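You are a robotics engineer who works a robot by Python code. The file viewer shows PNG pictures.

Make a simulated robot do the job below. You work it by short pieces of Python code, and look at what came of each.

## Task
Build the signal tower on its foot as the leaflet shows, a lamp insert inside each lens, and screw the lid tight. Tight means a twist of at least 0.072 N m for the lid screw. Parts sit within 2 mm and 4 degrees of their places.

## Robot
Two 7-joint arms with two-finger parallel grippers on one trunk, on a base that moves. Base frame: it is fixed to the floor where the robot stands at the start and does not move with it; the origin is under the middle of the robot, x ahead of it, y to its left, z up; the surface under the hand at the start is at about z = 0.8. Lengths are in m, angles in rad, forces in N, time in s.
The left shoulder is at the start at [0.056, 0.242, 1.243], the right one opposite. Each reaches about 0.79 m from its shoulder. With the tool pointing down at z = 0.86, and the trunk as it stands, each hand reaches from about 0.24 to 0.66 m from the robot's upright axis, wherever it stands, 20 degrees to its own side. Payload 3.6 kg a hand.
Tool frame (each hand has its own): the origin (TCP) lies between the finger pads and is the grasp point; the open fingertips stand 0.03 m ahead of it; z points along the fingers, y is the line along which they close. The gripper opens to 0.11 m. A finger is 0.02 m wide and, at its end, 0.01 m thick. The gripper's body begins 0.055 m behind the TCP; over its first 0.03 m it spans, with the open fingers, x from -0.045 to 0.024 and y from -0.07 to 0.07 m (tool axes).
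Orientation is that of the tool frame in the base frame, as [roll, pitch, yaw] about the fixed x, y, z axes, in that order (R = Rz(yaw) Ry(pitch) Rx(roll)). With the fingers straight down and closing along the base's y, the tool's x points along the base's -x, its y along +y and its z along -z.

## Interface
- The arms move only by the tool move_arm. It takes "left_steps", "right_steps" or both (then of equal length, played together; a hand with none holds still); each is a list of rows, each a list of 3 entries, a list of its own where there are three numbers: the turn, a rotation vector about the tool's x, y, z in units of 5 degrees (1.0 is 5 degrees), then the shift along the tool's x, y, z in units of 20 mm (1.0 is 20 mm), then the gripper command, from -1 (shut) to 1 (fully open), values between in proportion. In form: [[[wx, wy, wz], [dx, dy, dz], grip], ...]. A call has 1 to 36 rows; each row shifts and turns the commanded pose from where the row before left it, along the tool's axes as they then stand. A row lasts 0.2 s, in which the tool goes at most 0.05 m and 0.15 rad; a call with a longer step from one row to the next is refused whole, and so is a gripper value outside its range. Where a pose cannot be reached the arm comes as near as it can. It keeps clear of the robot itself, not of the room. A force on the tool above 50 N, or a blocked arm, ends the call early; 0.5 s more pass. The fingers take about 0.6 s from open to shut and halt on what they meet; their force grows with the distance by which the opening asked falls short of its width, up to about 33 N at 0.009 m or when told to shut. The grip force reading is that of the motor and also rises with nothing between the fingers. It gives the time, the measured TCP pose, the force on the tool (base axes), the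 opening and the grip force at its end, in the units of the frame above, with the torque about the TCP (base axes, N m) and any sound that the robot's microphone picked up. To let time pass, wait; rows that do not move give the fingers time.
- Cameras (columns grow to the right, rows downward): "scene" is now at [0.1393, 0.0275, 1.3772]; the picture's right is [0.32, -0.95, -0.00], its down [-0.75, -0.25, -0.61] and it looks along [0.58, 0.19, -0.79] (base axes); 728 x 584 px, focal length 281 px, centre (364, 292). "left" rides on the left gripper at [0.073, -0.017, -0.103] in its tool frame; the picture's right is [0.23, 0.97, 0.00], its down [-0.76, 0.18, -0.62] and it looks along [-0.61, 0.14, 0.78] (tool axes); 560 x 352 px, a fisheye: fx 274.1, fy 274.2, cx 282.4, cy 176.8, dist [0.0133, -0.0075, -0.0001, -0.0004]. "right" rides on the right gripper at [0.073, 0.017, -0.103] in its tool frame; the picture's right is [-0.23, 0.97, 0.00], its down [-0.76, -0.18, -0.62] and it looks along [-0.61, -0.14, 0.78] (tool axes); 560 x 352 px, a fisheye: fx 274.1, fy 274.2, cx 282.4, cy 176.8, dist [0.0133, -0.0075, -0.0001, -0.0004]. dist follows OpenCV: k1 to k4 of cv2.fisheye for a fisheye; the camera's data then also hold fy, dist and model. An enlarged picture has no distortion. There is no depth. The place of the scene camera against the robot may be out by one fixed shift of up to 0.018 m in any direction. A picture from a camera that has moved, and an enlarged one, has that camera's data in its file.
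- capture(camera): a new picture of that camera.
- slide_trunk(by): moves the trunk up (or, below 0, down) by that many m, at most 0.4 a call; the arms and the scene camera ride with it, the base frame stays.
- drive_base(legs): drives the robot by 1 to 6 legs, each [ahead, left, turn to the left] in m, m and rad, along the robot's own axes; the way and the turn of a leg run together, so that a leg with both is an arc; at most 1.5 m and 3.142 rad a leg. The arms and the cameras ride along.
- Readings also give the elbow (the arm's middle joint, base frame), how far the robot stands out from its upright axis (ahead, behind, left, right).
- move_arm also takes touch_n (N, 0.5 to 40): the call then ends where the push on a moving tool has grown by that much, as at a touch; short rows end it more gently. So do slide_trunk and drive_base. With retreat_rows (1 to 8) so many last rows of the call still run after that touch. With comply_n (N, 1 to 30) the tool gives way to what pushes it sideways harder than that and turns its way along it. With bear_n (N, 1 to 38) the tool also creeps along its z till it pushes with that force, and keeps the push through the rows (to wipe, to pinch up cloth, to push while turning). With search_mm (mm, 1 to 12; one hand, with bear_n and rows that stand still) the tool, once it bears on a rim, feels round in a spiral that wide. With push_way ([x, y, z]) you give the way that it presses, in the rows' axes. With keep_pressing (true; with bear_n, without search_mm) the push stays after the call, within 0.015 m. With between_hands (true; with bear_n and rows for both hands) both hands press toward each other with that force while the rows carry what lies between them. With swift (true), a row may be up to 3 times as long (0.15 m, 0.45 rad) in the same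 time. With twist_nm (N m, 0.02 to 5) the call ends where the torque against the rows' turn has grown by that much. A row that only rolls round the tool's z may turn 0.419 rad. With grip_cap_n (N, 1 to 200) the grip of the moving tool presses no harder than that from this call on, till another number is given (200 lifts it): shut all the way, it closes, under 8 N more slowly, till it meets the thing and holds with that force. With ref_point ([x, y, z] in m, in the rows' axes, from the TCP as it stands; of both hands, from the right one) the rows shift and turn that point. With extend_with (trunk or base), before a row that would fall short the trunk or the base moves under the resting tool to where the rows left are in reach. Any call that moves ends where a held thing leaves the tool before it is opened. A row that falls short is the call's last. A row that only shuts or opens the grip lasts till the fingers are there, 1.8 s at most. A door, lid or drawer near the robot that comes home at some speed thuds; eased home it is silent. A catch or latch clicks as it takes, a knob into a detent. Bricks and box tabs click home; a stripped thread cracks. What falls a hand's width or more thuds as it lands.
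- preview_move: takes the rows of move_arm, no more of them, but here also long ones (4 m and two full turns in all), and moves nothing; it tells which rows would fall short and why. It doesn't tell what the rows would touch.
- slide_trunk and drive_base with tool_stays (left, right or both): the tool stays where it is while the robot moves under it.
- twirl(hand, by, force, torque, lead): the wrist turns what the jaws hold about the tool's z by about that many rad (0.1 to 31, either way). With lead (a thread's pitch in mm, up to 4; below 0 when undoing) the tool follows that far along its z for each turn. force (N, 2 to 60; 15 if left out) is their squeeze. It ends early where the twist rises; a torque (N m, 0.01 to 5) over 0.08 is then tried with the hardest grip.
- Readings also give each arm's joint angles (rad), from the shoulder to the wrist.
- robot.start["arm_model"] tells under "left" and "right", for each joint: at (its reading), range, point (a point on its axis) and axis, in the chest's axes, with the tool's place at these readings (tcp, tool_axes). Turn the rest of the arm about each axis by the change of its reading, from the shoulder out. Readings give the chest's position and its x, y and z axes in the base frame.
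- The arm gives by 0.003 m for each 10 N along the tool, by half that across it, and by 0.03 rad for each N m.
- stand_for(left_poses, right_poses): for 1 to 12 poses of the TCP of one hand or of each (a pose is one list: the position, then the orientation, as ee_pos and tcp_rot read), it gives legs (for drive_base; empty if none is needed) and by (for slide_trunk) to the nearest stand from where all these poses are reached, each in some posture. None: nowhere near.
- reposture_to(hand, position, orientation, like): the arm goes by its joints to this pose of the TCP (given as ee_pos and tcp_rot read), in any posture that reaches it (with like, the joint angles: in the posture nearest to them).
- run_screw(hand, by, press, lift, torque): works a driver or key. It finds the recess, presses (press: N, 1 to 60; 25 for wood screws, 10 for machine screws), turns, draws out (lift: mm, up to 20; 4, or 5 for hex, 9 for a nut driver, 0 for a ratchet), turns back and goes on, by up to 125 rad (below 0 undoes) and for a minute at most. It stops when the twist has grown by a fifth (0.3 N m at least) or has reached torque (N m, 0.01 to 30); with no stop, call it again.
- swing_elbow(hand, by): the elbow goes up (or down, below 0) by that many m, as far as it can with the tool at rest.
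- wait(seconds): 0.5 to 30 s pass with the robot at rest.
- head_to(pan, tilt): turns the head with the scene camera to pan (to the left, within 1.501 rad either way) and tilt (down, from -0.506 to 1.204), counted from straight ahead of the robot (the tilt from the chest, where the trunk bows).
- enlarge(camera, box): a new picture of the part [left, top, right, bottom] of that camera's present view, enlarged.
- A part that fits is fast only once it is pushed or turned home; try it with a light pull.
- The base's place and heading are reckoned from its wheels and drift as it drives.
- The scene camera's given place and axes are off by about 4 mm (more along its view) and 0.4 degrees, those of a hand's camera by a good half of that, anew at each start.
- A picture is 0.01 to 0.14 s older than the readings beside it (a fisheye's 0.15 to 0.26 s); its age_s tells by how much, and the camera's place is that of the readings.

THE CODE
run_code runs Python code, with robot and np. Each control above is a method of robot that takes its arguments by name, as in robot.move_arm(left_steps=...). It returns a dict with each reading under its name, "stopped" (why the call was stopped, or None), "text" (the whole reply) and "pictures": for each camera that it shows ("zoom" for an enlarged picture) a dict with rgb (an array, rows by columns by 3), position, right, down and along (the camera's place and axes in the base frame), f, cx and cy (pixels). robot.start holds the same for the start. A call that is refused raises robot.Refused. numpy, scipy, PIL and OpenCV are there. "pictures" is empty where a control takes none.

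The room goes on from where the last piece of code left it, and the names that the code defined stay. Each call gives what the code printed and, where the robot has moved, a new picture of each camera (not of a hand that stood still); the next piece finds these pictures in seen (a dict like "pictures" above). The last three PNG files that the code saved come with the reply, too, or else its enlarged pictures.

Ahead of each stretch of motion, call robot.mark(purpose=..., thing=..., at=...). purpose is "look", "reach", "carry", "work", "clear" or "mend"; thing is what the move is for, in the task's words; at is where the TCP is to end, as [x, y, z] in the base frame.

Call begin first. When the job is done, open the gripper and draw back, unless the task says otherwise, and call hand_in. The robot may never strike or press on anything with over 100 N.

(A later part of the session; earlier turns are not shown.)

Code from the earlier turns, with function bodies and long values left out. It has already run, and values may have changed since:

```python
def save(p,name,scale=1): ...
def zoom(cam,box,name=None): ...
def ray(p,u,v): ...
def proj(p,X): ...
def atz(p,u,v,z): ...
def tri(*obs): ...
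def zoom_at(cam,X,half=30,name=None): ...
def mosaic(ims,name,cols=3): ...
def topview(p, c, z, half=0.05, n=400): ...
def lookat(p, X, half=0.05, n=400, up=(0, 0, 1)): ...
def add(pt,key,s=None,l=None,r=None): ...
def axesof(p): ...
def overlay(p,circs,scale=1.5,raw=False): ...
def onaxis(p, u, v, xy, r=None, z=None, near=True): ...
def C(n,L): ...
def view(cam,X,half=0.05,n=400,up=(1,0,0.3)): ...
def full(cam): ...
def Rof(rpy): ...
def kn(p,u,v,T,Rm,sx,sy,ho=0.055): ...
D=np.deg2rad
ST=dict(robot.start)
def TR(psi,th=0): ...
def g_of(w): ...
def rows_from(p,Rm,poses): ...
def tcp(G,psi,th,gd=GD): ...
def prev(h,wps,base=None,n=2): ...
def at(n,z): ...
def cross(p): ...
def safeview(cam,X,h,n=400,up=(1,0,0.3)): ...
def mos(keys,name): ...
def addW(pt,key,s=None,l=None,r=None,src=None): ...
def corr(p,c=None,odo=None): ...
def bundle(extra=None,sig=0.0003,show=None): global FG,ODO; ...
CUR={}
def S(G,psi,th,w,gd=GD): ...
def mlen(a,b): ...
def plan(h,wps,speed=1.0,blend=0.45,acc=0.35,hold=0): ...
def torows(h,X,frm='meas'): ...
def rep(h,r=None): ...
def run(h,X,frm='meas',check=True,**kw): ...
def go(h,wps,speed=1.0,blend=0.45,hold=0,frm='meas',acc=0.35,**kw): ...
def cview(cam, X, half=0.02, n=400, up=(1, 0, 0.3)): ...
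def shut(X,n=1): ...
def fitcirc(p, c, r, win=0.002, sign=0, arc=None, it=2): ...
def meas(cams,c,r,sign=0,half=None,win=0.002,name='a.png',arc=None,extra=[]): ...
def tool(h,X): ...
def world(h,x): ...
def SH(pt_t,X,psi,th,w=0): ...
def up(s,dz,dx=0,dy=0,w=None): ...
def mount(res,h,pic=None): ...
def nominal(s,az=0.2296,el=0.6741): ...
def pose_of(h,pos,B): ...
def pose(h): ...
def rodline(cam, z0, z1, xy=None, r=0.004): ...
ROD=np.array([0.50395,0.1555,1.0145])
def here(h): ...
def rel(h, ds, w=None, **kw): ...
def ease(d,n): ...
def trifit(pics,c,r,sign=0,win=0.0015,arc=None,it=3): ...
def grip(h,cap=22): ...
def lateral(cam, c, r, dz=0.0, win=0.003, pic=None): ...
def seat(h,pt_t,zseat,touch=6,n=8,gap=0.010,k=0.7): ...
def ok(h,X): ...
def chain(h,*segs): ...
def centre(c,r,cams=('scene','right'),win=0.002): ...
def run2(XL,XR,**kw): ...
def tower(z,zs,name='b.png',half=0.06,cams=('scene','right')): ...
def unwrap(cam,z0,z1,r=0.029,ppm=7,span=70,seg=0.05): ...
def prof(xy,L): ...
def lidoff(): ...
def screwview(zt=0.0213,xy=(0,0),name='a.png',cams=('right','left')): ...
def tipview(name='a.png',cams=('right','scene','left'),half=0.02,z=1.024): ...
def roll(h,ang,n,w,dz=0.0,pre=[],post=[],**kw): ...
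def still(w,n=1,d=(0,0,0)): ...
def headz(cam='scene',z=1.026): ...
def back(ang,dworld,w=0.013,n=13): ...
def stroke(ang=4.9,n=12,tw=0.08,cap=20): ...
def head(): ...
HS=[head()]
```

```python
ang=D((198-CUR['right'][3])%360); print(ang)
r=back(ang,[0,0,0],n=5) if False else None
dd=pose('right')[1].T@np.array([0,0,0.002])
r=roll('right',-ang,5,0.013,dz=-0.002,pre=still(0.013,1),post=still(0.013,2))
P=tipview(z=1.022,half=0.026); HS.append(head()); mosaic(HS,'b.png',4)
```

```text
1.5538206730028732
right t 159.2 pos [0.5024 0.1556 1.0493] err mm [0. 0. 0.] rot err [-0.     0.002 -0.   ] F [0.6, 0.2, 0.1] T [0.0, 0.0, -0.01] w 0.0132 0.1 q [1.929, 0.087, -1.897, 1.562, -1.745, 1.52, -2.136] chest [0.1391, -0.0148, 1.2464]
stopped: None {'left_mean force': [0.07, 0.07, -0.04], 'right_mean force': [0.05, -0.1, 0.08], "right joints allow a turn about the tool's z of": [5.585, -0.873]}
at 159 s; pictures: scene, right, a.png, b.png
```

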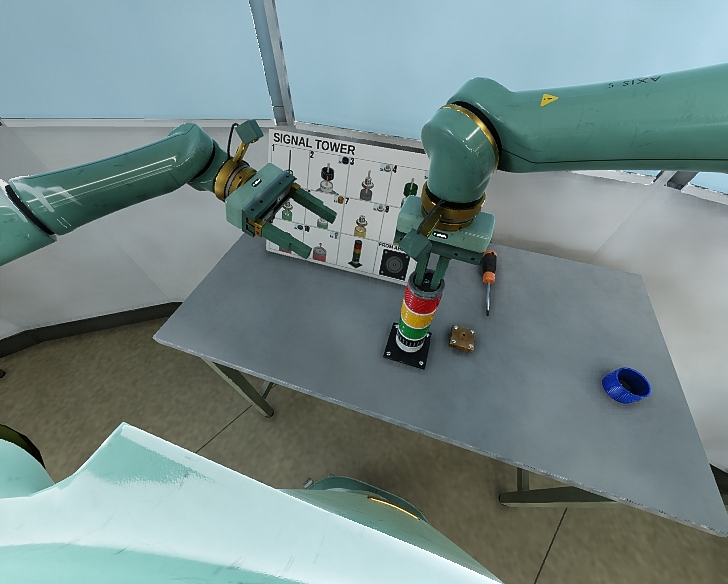

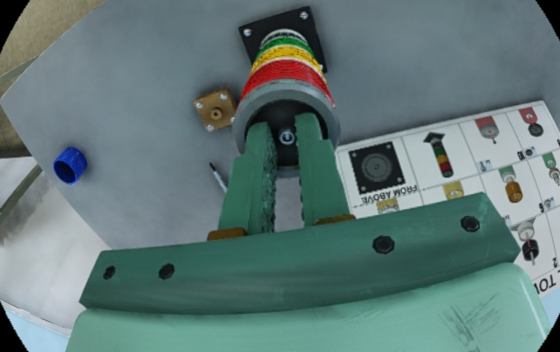

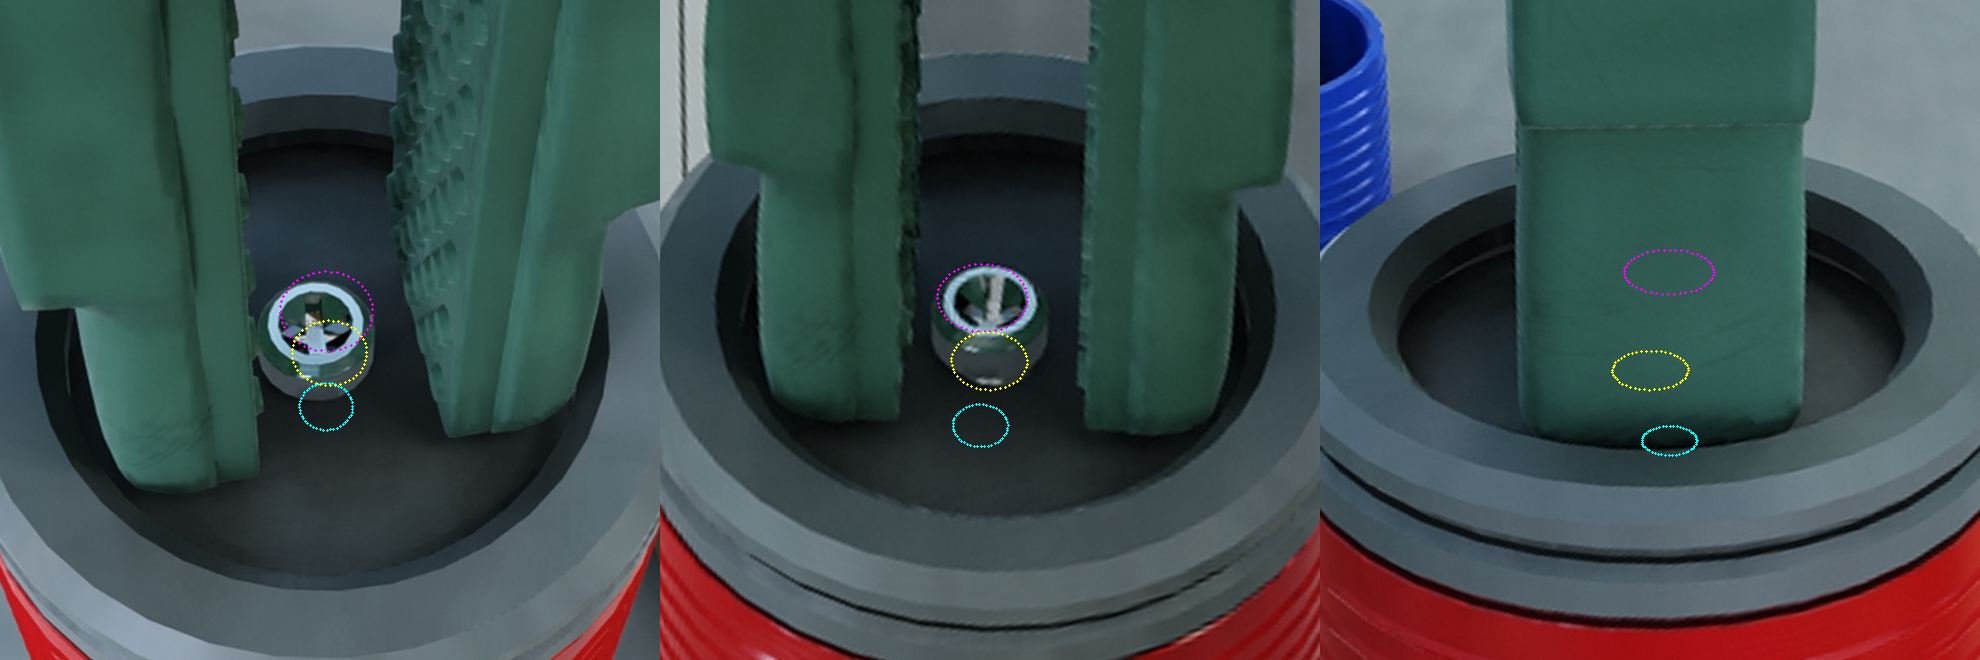

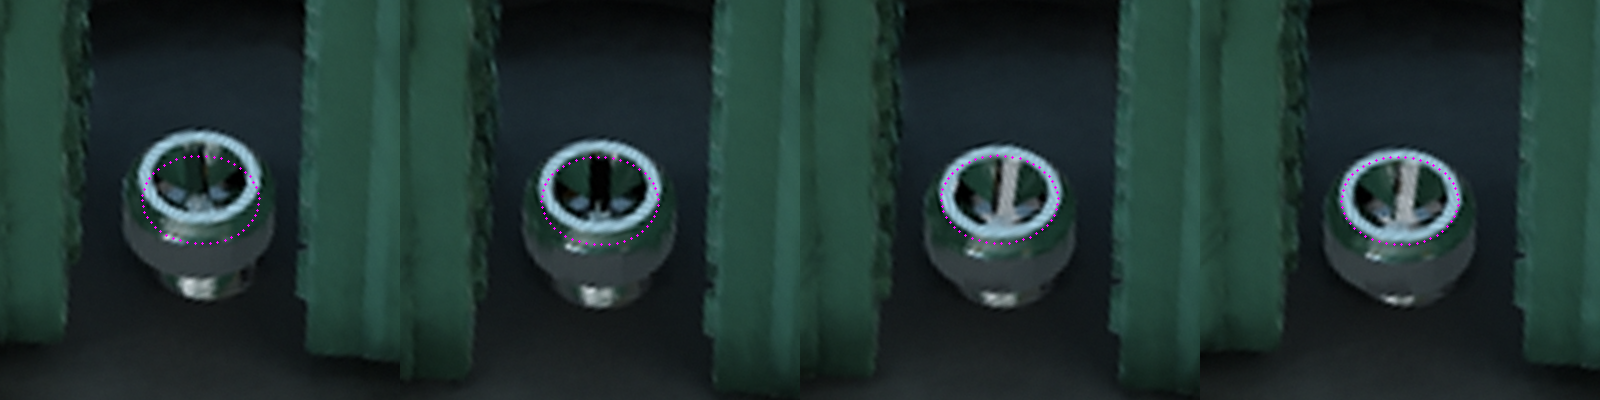

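```python
HS=HS[-1:]
for k in range(2):
    r=stroke(tw=0.09)
    if r['stopped'] or np.linalg.norm(ST['right_wrist_force'])>8: break
    r=back(4.9,[0.0003,0.0002,0.0004] if k==0 else [0,0,0.0001],n=12); HS.append(head())
    if r['stopped'] or np.linalg.norm(r['right_mean force'])>1: break
P=tipview(z=1.022,half=0.026); mosaic(HS,'b.png',4)
```

```text
right t 162.7 pos [0.504  0.1562 1.05  ] err mm [0. 0. 0.] rot err [ 0.004 -0.002 -0.   ] F [0.9, 1.4, 0.8] T [0.02, -0.04, -0.01] w 0.0079 21.2 q [1.618, 0.133, -1.522, 1.567, -2.271, 1.963, 2.611] chest [0.139, -0.0148, 1.2469]
stopped: None {"right joints allow a turn about the tool's z of": [0.698, -5.76]}
right t 166.6 pos [0.5056 0.1576 1.0492] err mm [0. 0. 0.] rot err [ 0.004  0.003 -0.   ] F [0.1, 0.1, -0.7] T [0.02, -0.02, 0.02] w 0.0127 0.0 q [1.927, 0.086, -1.899, 1.559, -1.744, 1.515, -2.138] chest [0.1391, -0.0148, 1.2464]
stopped: None {'left_mean force': [-0.1, 0.22, 0.03], 'right_mean force': [-0.05, -0.04, 0.11], "right joints allow a turn about the tool's z of": [5.585, -0.873]}
right t 169.9 pos [0.5044 0.1566 1.0492] err mm [0. 0. 0.] rot err [-0.003 -0.008  0.   ] F [1.2, 1.5, 1.8] T [0.0, -0.01, -0.02] w 0.0081 23.0 q [1.628, 0.126, -1.541, 1.559, -2.253, 1.95, 2.613] chest [0.1391, -0.0147, 1.2468]
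stopped: None {"right joints allow a turn about the tool's z of": [0.698, -5.76]}
right t 173.2 pos [0.5031 0.1575 1.0478] err mm [0. 0. 0.] rot err [ 0.001  0.005 -0.   ] F [-0.4, -0.8, 2.1] T [-0.07, -0.01, -0.02] w 0.013 0.2 q [1.93, 0.08, -1.908, 1.555, -1.733, 1.51, -2.138] chest [0.1389, -0.0149, 1.2465]
stopped: None {'left_mean force': [0.18, -0.22, -0.13], 'right_mean force': [-0.45, -0.32, 2.21], "right joints allow a turn about the tool's z of": [5.585, -0.873]}
at 173 s; pictures: scene, a.png, b.png
```

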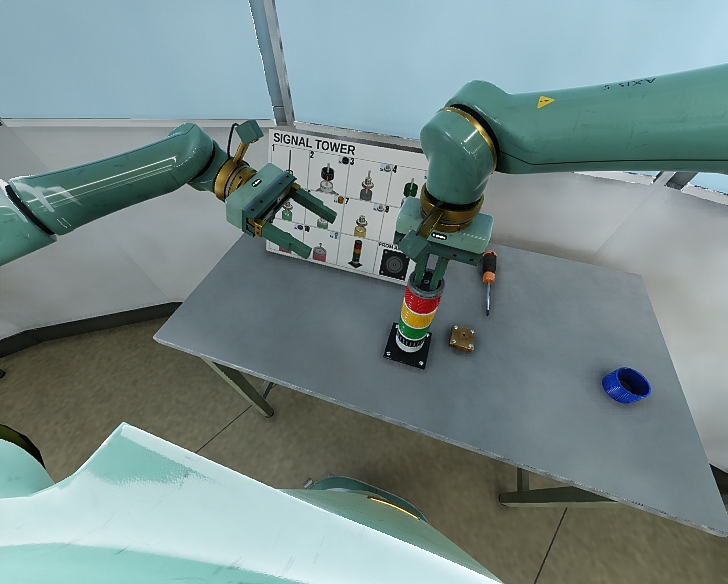

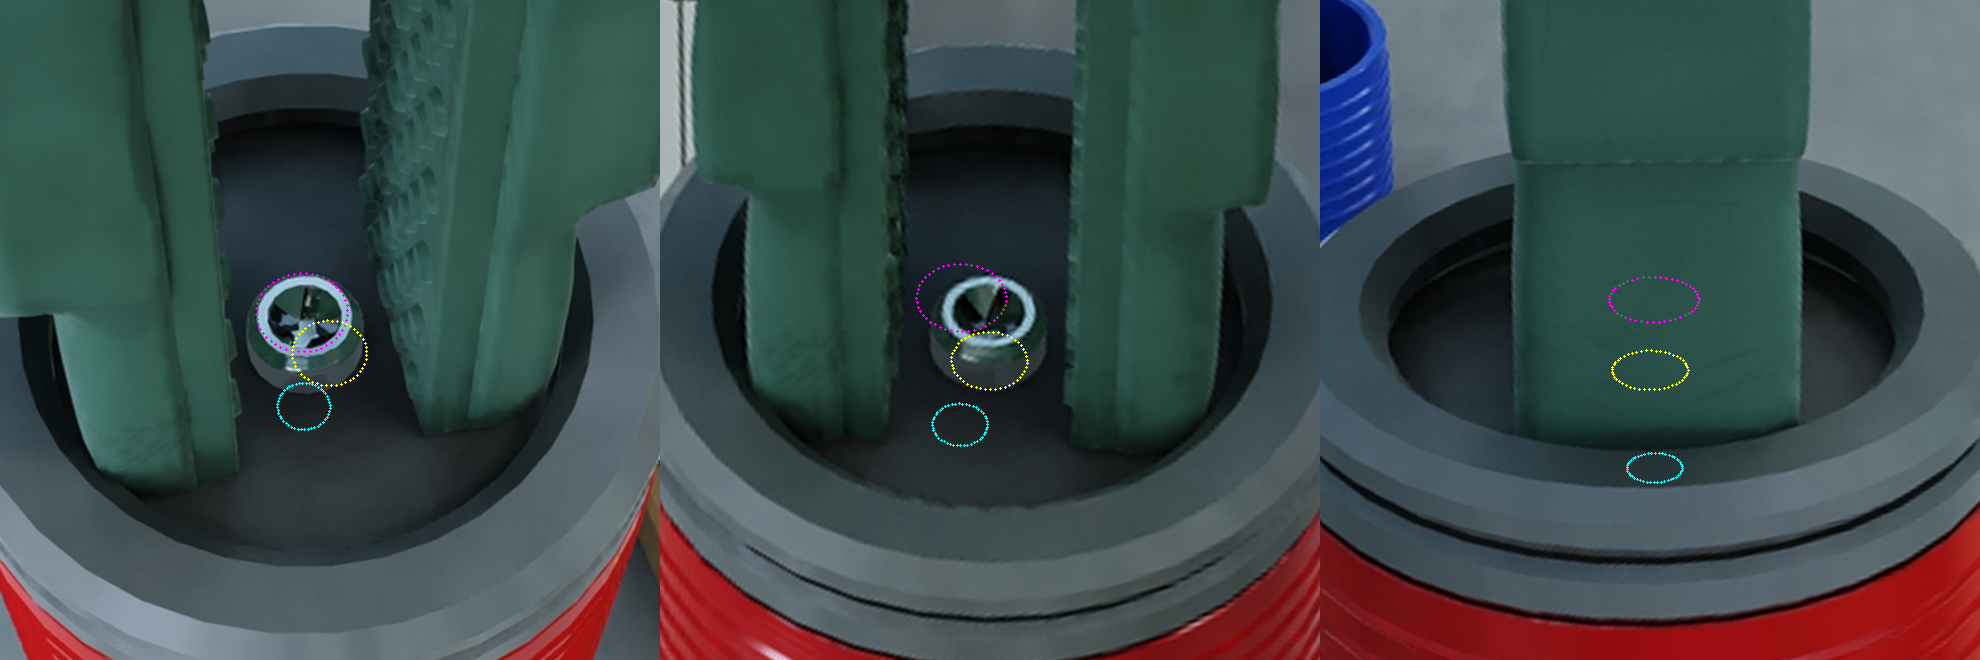

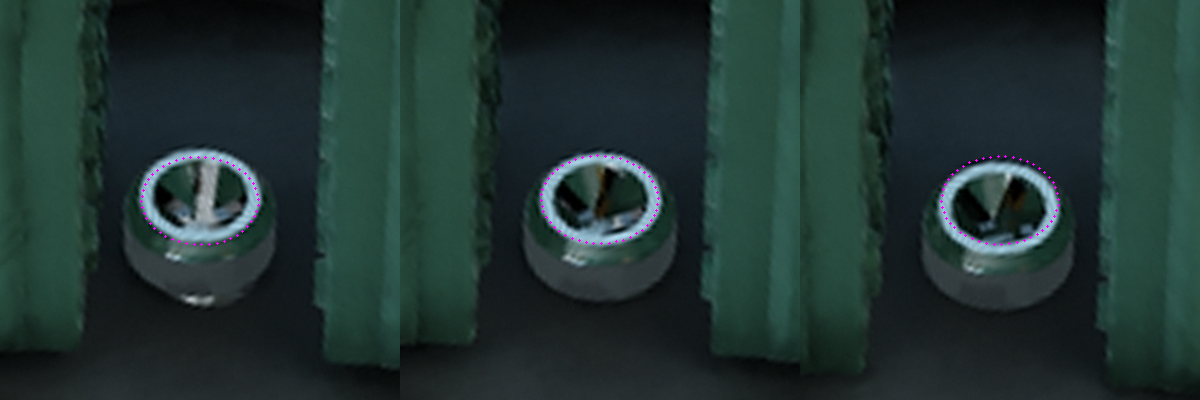

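```python
r=rel('right',[[0.0002,0,0.0012],[0,0,0.001],[0,0,0],[0,0,0],[0,0,0]],w=0.013)
HS.append(head()); P=tipview(z=1.022,half=0.026); mosaic(HS,'b.png',4)
```

```text
right t 174.2 pos [0.5049 0.1576 1.0494] err mm [ 1.6  0.1 -0.5] rot err [ 0.     0.004 -0.005] F [0.3, -0.5, 1.1] T [0.03, -0.01, 0.01] w 0.013 0.1 q [1.932, 0.082, -1.906, 1.553, -1.731, 1.511, -2.14] chest [0.1391, -0.0148, 1.2465]
stopped: None {'left_mean force': [0.12, 0.2, 0.04], 'right_mean force': [0.1, -0.22, 0.08], "right joints allow a turn about the tool's z of": [5.585, -0.873]}
at 174 s; pictures: scene, a.png, b.png
```

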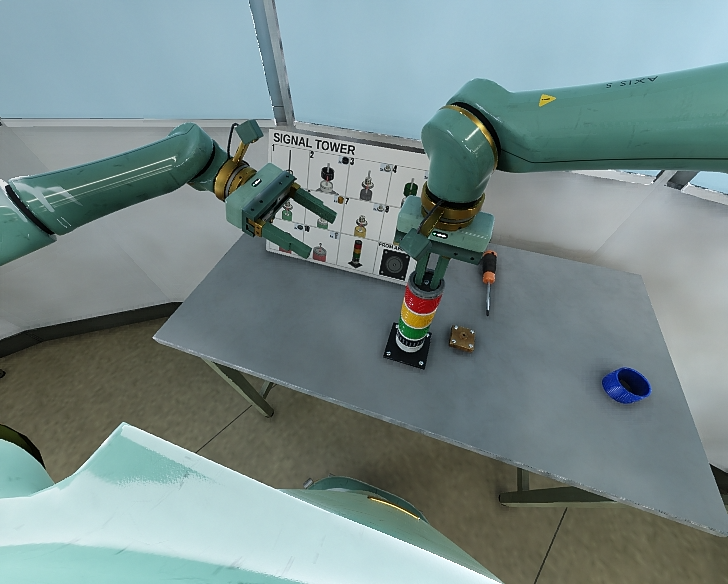

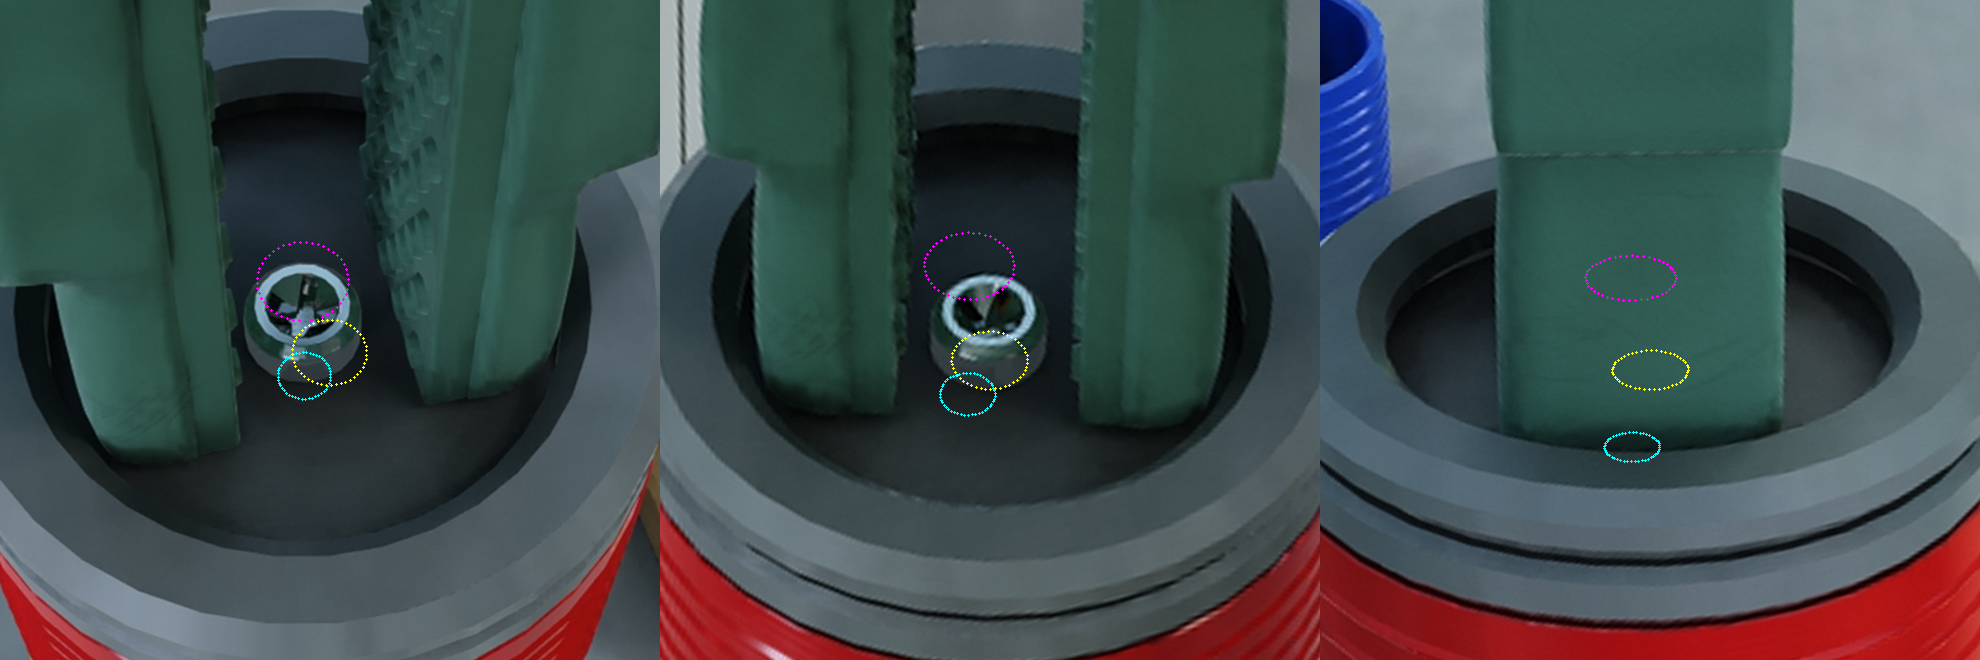

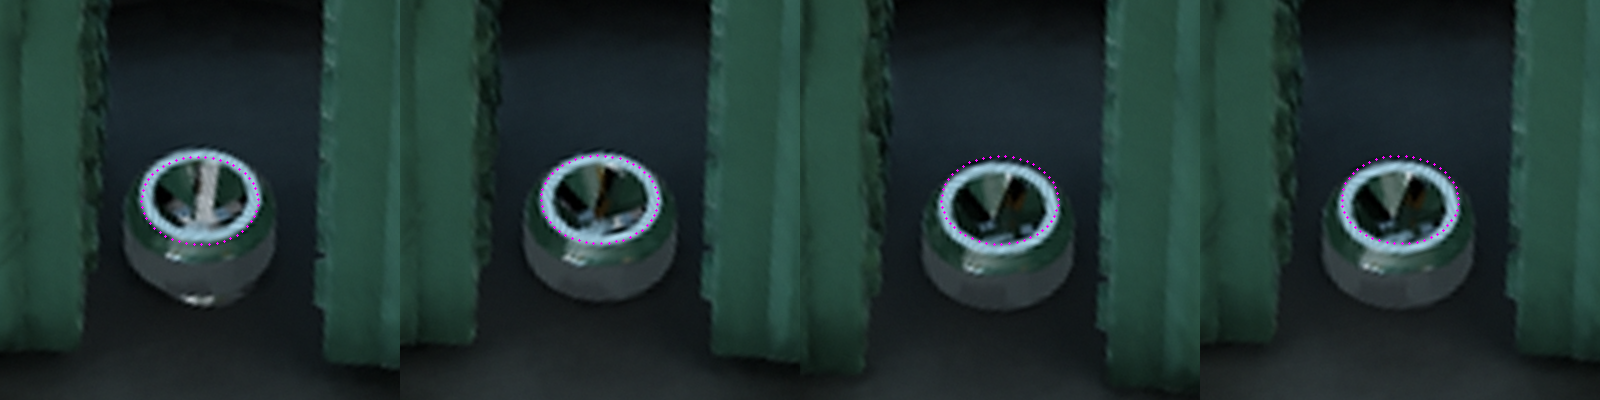

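```python
d=pose('right')[1].T@np.array([-0.0005,-0.0001,0.0007])
r=roll('right',4.9,18,0,dz=0.0003,pre=still(0.013,1,d)+still(0.013,1)+still(0,1),twist_nm=0.1,grip_cap_n=24)
P=tipview(z=1.022,half=0.026)
```

```text
right t 179.0 pos [0.5044 0.1577 1.0492] err mm [0. 0. 0.] rot err [-0.005 -0.001  0.   ] F [-1.3, 2.6, -0.4] T [0.06, 0.02, 0.01] w 0.0073 26.1 q [1.644, 0.127, -1.557, 1.557, -2.222, 1.93, 2.621] chest [0.1392, -0.0142, 1.2466]
stopped: None {"right joints allow a turn about the tool's z of": [0.698, -5.76]}
at 179 s; pictures: scene, right, a.png
```

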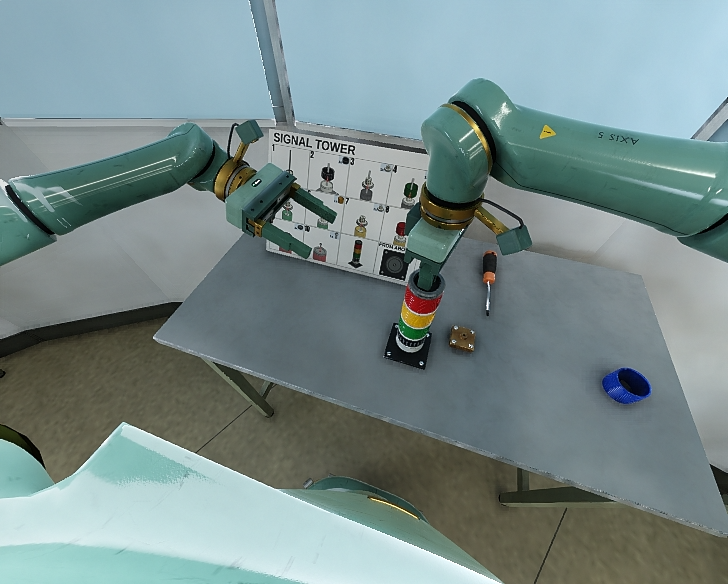

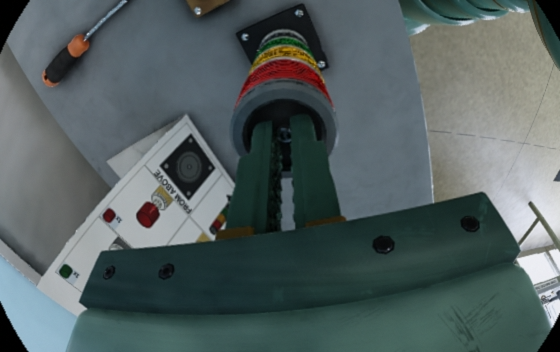

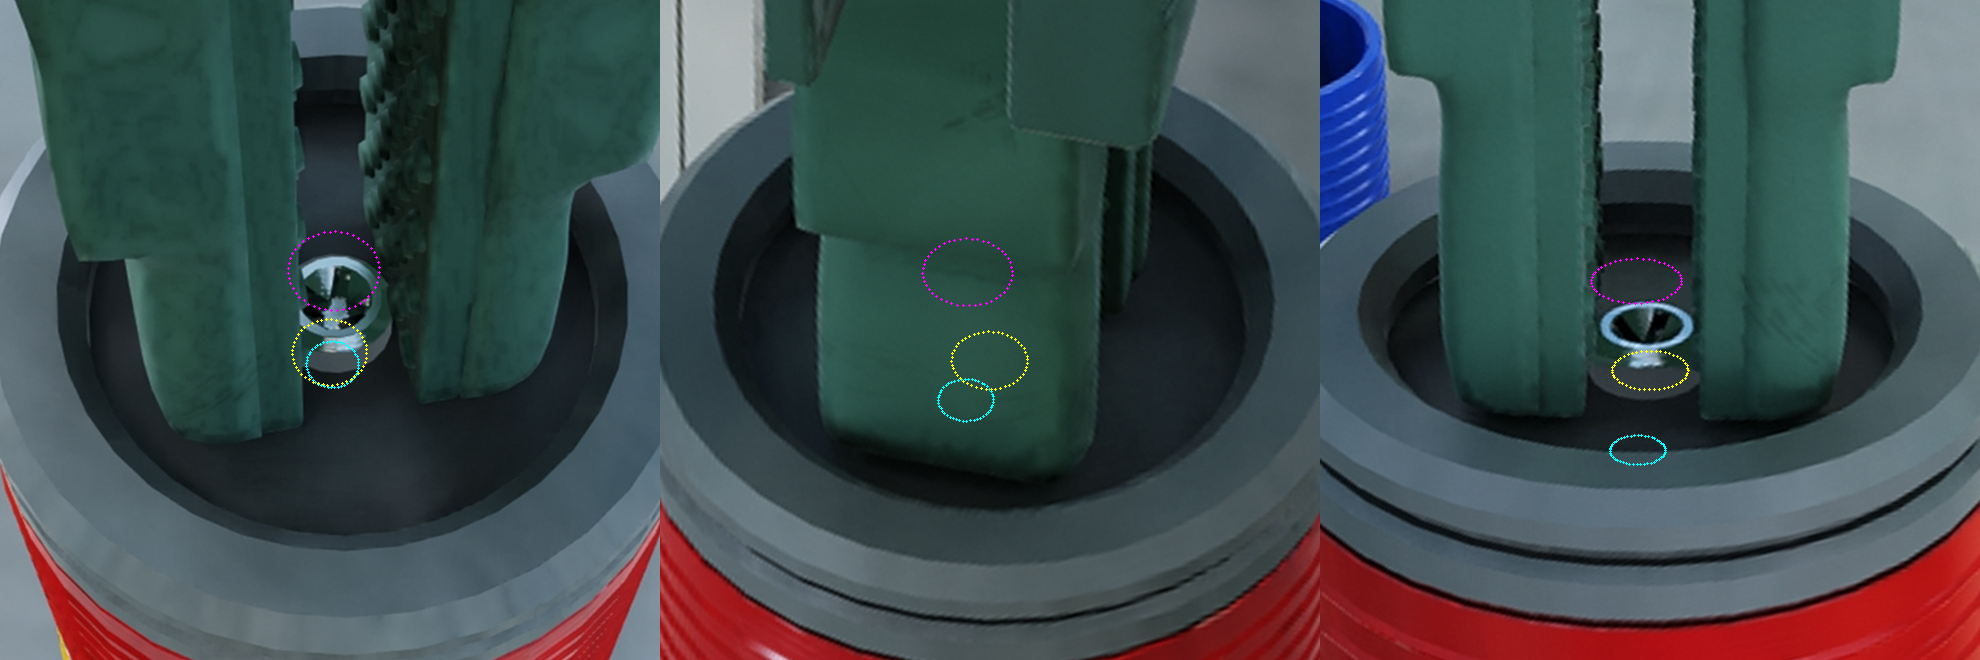

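```python
r=roll('right',-4.9,12,0.013,pre=still(0.013,1),post=still(0.013,3))
HS=HS[-2:]+[head()]; P=tipview(z=1.022,half=0.026); mosaic(HS,'b.png',4)
```

```text
right t 182.6 pos [0.5046 0.1578 1.0524] err mm [0. 0. 0.] rot err [ 0.001 -0.001  0.   ] F [-1.0, 0.0, 0.3] T [0.03, -0.03, -0.02] w 0.0131 0.1 q [1.941, 0.08, -1.909, 1.56, -1.726, 1.508, -2.138] chest [0.139, -0.0149, 1.2467]
stopped: None {'left_mean force': [-0.17, -0.07, 0.14], 'right_mean force': [0.27, 0.06, -0.16], "right joints allow a turn about the tool's z of": [5.585, -0.873]}
at 183 s; pictures: scene, right, a.png, b.png
```

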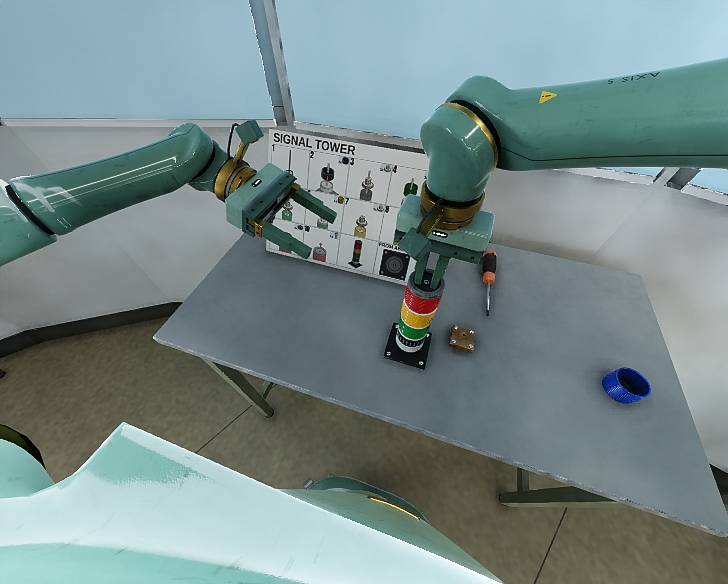

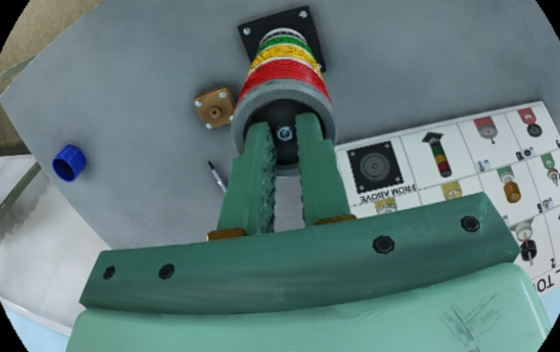

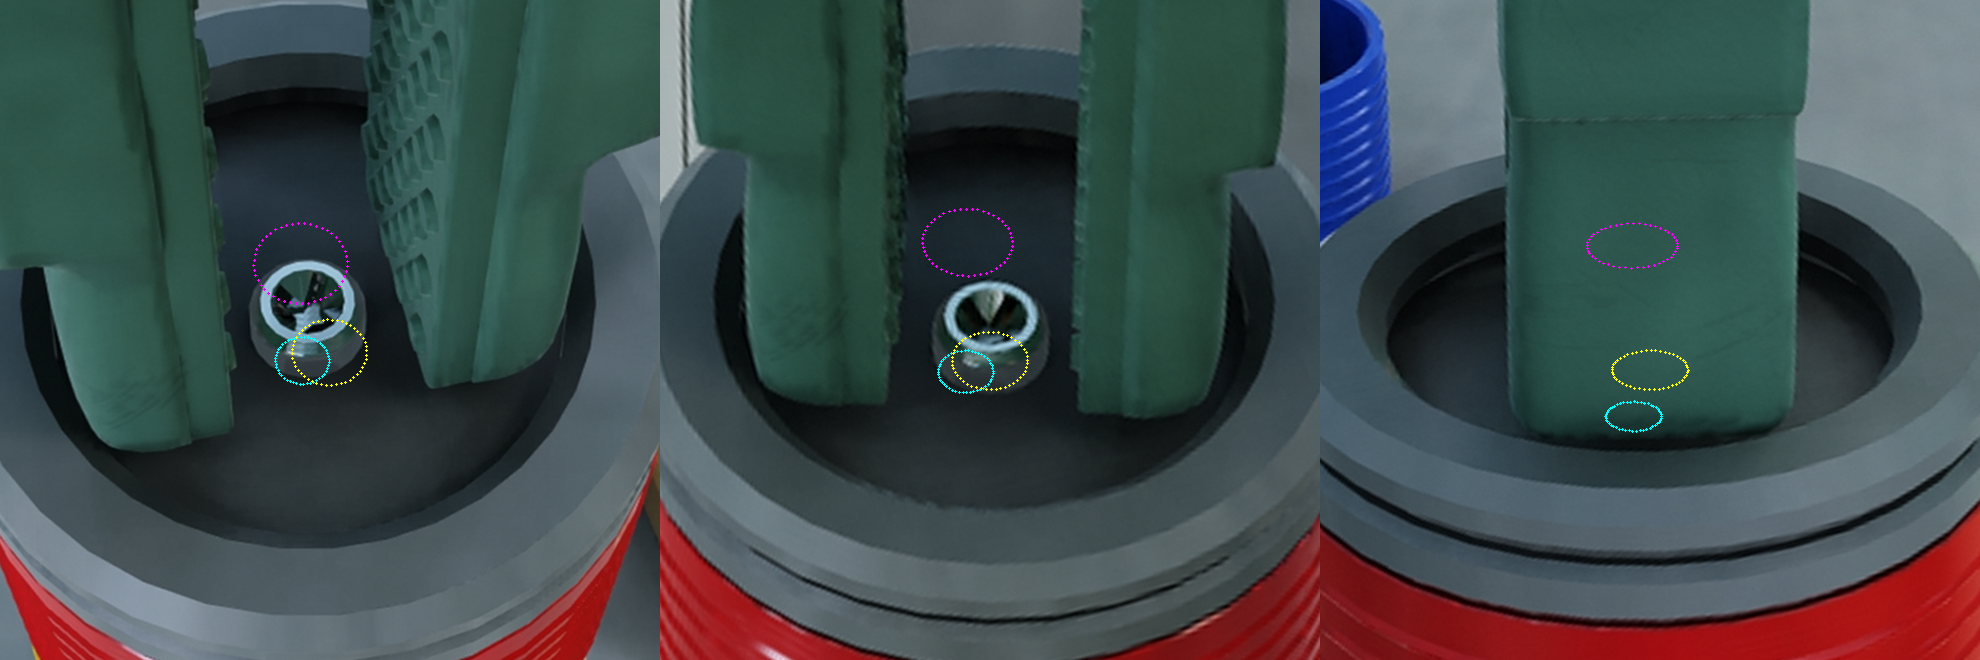

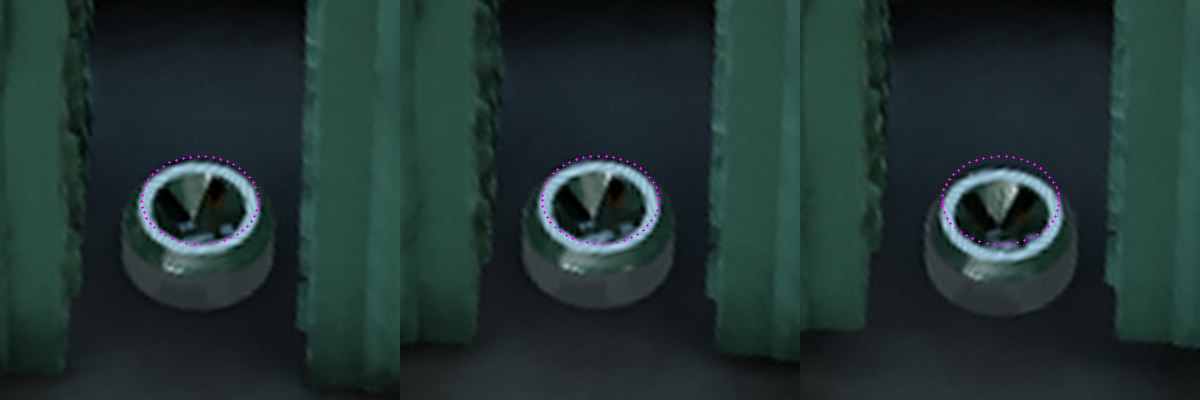

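```python
r=rel('right',[[0,0,-0.0014],[0,0,-0.0014],[0,0,0],[0,0,0],[0,0,0]],w=0.013)
P=tipview(z=1.022,half=0.026)
```

```text
right t 183.7 pos [0.5029 0.1579 1.0486] err mm [-1.8  0.2 -1. ] rot err [ 0.001 -0.003 -0.003] F [-1.3, -0.6, -0.1] T [0.0, 0.01, 0.01] w 0.0131 0.0 q [1.936, 0.079, -1.913, 1.559, -1.73, 1.503, -2.133] chest [0.139, -0.0148, 1.2467]
stopped: None {'left_mean force': [0.04, 0.08, -0.18], 'right_mean force': [-0.28, 0.11, -0.14], "right joints allow a turn about the tool's z of": [5.585, -0.873]}
at 184 s; pictures: scene, right, a.png
```

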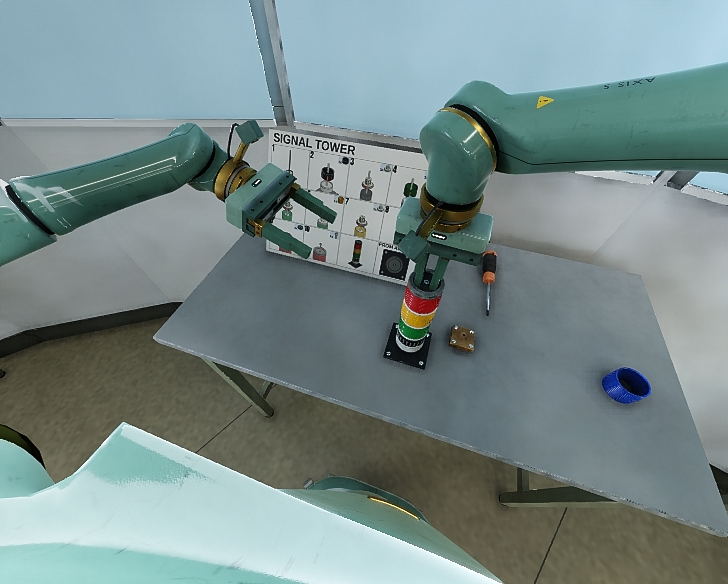

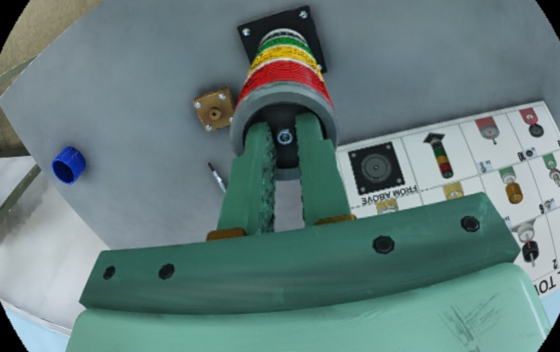

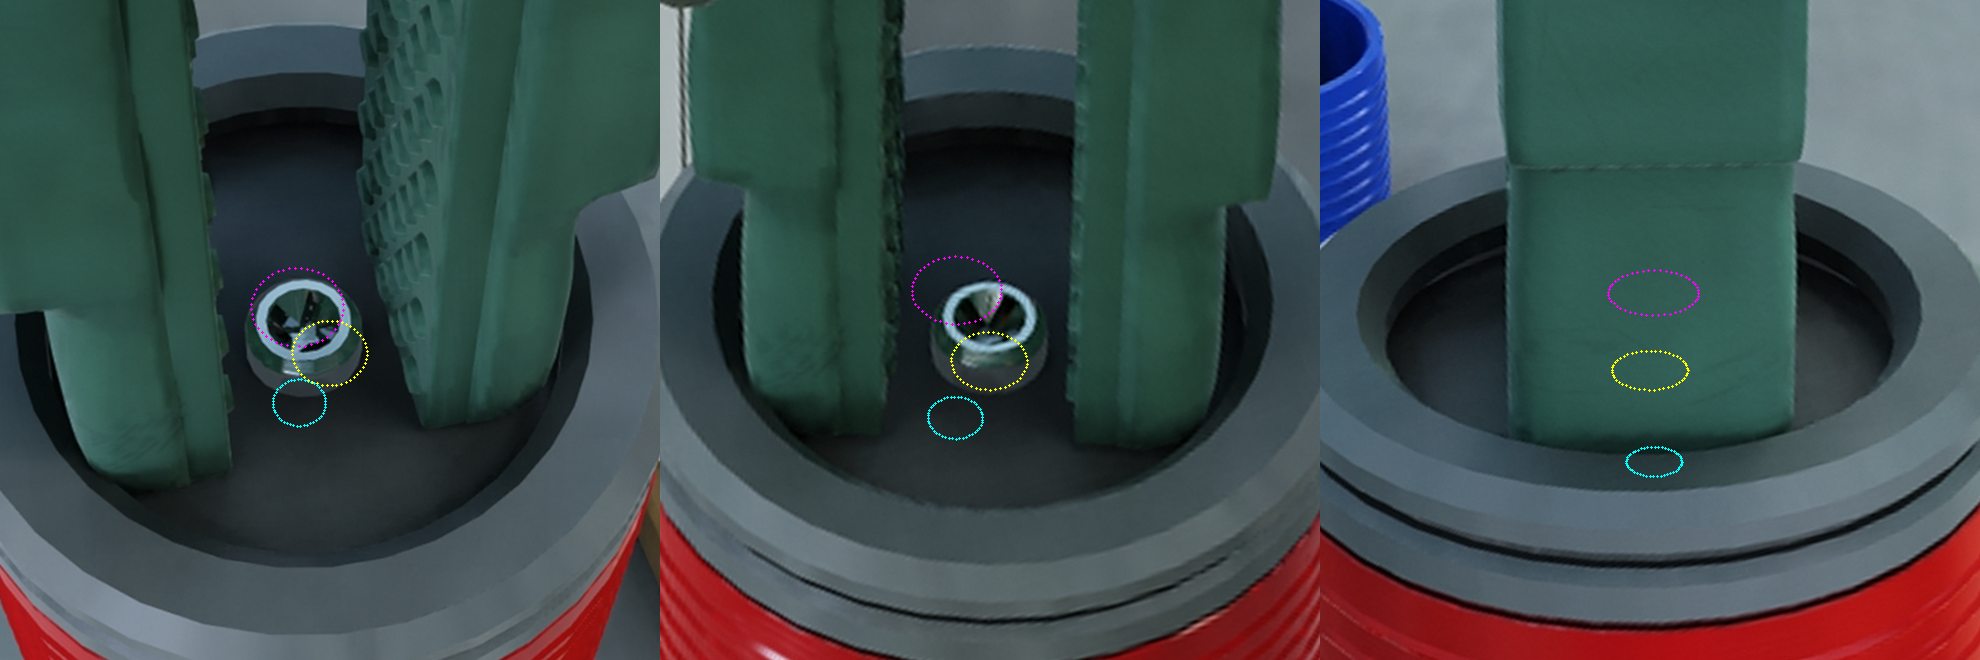

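```python
d=pose('right')[1].T@np.array([0.0001,-0.0002,0.0004])
r=roll('right',4.8,24,0,dz=0,pre=still(0.013,1,d)+still(0,1),twist_nm=0.12,grip_cap_n=33)
print(CUR['right'])
P=tipview(z=1.022,half=0.026)
```

```text
right t 186.0 pos [0.5041 0.1568 1.0477] err mm [0. 0. 0.] rot err [-0.002  0.004  0.   ] F [0.6, 0.8, 0.1] T [0.04, 0.04, -0.06] w 0.0073 33.4 q [1.911, 0.091, -1.873, 1.557, -1.773, 1.552, -1.574] chest [0.1404, -0.0144, 1.2438]
stopped: stopped in row 6 (right hand): the torque grew by the amount asked; the commanded pose is now the measured one {"right joints allow a turn about the tool's z of": [5.061, -1.396], 'stopped in row 6 (right hand)': 'the torque grew by the amount asked; the commanded pose is now the measured one'}
[  0.5041   0.1568   1.0477 165.0919   0.       0.    ]
at 186 s; pictures: scene, right, a.png
```

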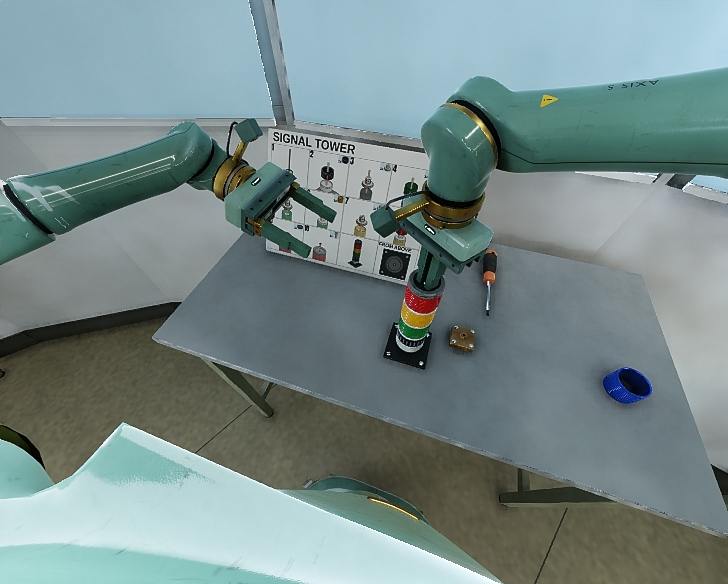

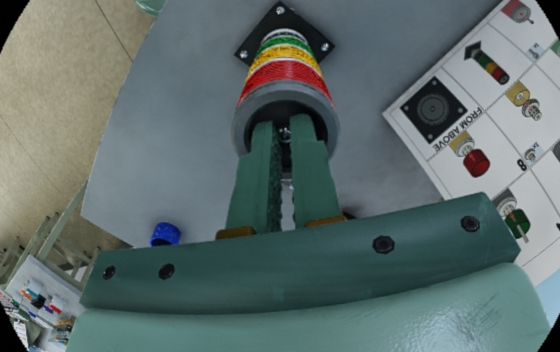

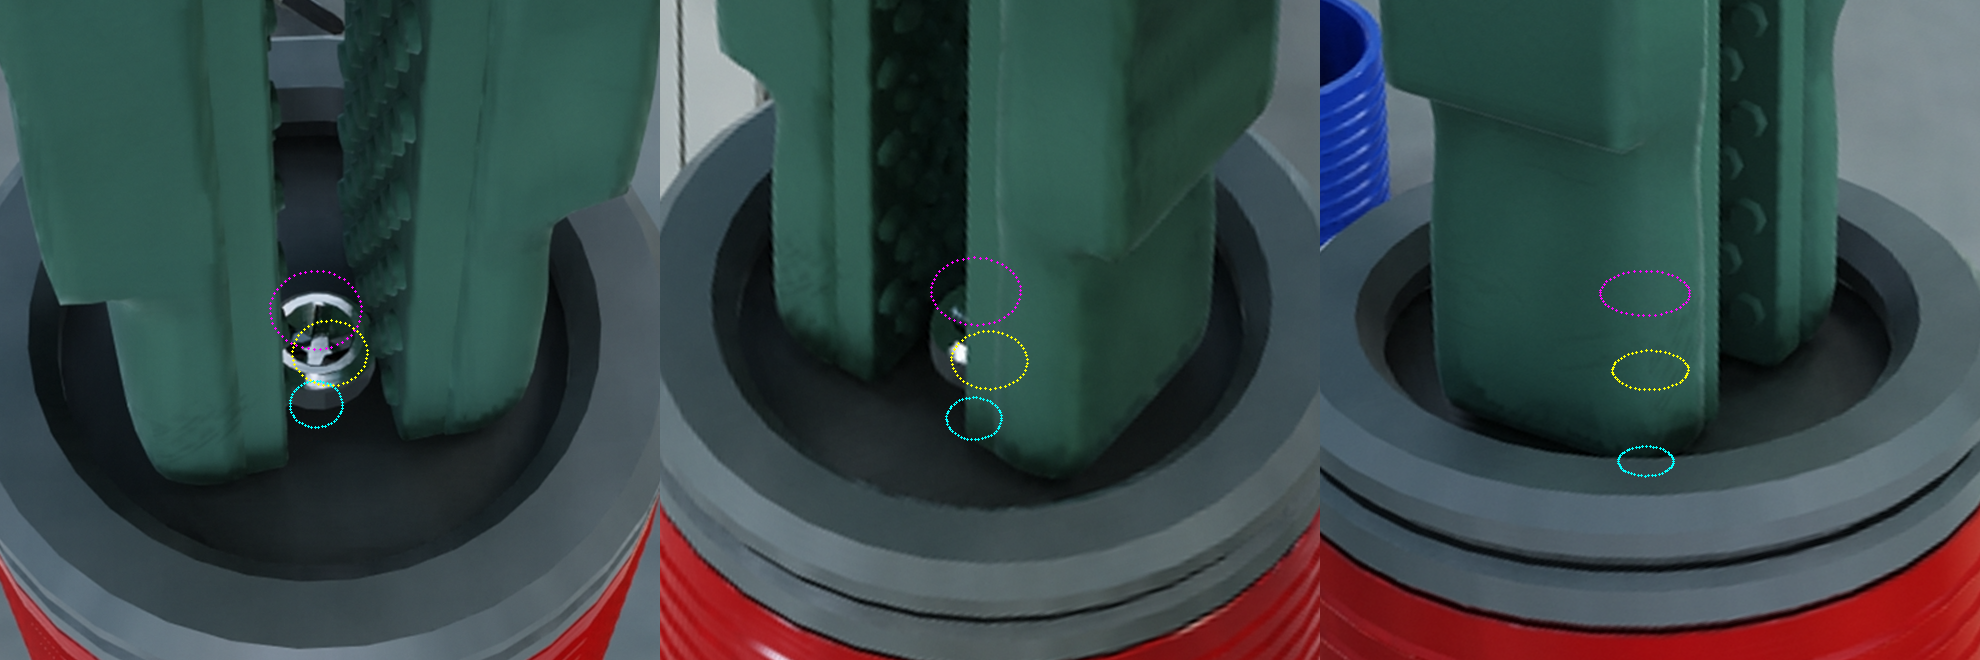

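```python
def cross_view():
    p,Rm=pose('right'); return cview('right',p+Rm@[0,0,0.0245],0.007,400,tuple(-Rm[:,0]))
XV=[cross_view()]
TZ=[]
for k in range(3):
    r=roll('right',0.05,3,0); TZ.append(ST['right_wrist_torque'][2]); XV.append(cross_view())
    if TZ[-1]>0.17 or r['stopped']: break
print(TZ,CUR['right'][3]); mosaic(XV,'a.png',4)
```

```text
right t 186.9 pos [0.5042 0.1564 1.0483] err mm [0. 0. 0.] rot err [ 0.    -0.001  0.   ] F [2.7, 2.4, 0.0] T [0.03, -0.06, 0.13] w 0.0075 32.4 q [1.911, 0.093, -1.871, 1.562, -1.778, 1.552, -1.522] chest [0.1407, -0.0143, 1.2438]
stopped: None {"right joints allow a turn about the tool's z of": [5.061, -1.396]}
right t 188.4 pos [0.5047 0.1574 1.0487] err mm [0. 0. 0.] rot err [-0.002  0.002  0.   ] F [0.6, 1.2, -3.3] T [0.05, -0.1, 0.02] w 0.0075 33.8 q [1.909, 0.091, -1.869, 1.559, -1.778, 1.555, -1.477] chest [0.1406, -0.0144, 1.2438]
stopped: None {"right joints allow a turn about the tool's z of": [4.887, -1.396]}
right t 189.4 pos [0.5028 0.1578 1.0493] err mm [0. 0. 0.] rot err [-0.     0.006  0.   ] F [-0.4, 2.0, -2.6] T [0.03, -0.01, 0.07] w 0.0074 33.1 q [1.908, 0.094, -1.868, 1.559, -1.78, 1.557, -1.429] chest [0.1404, -0.0141, 1.2438]
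stopped: None {"right joints allow a turn about the tool's z of": [4.887, -1.571]}
[0.13, 0.02, 0.07] 156.80225347521318
at 189 s; pictures: scene, right, a.png
```

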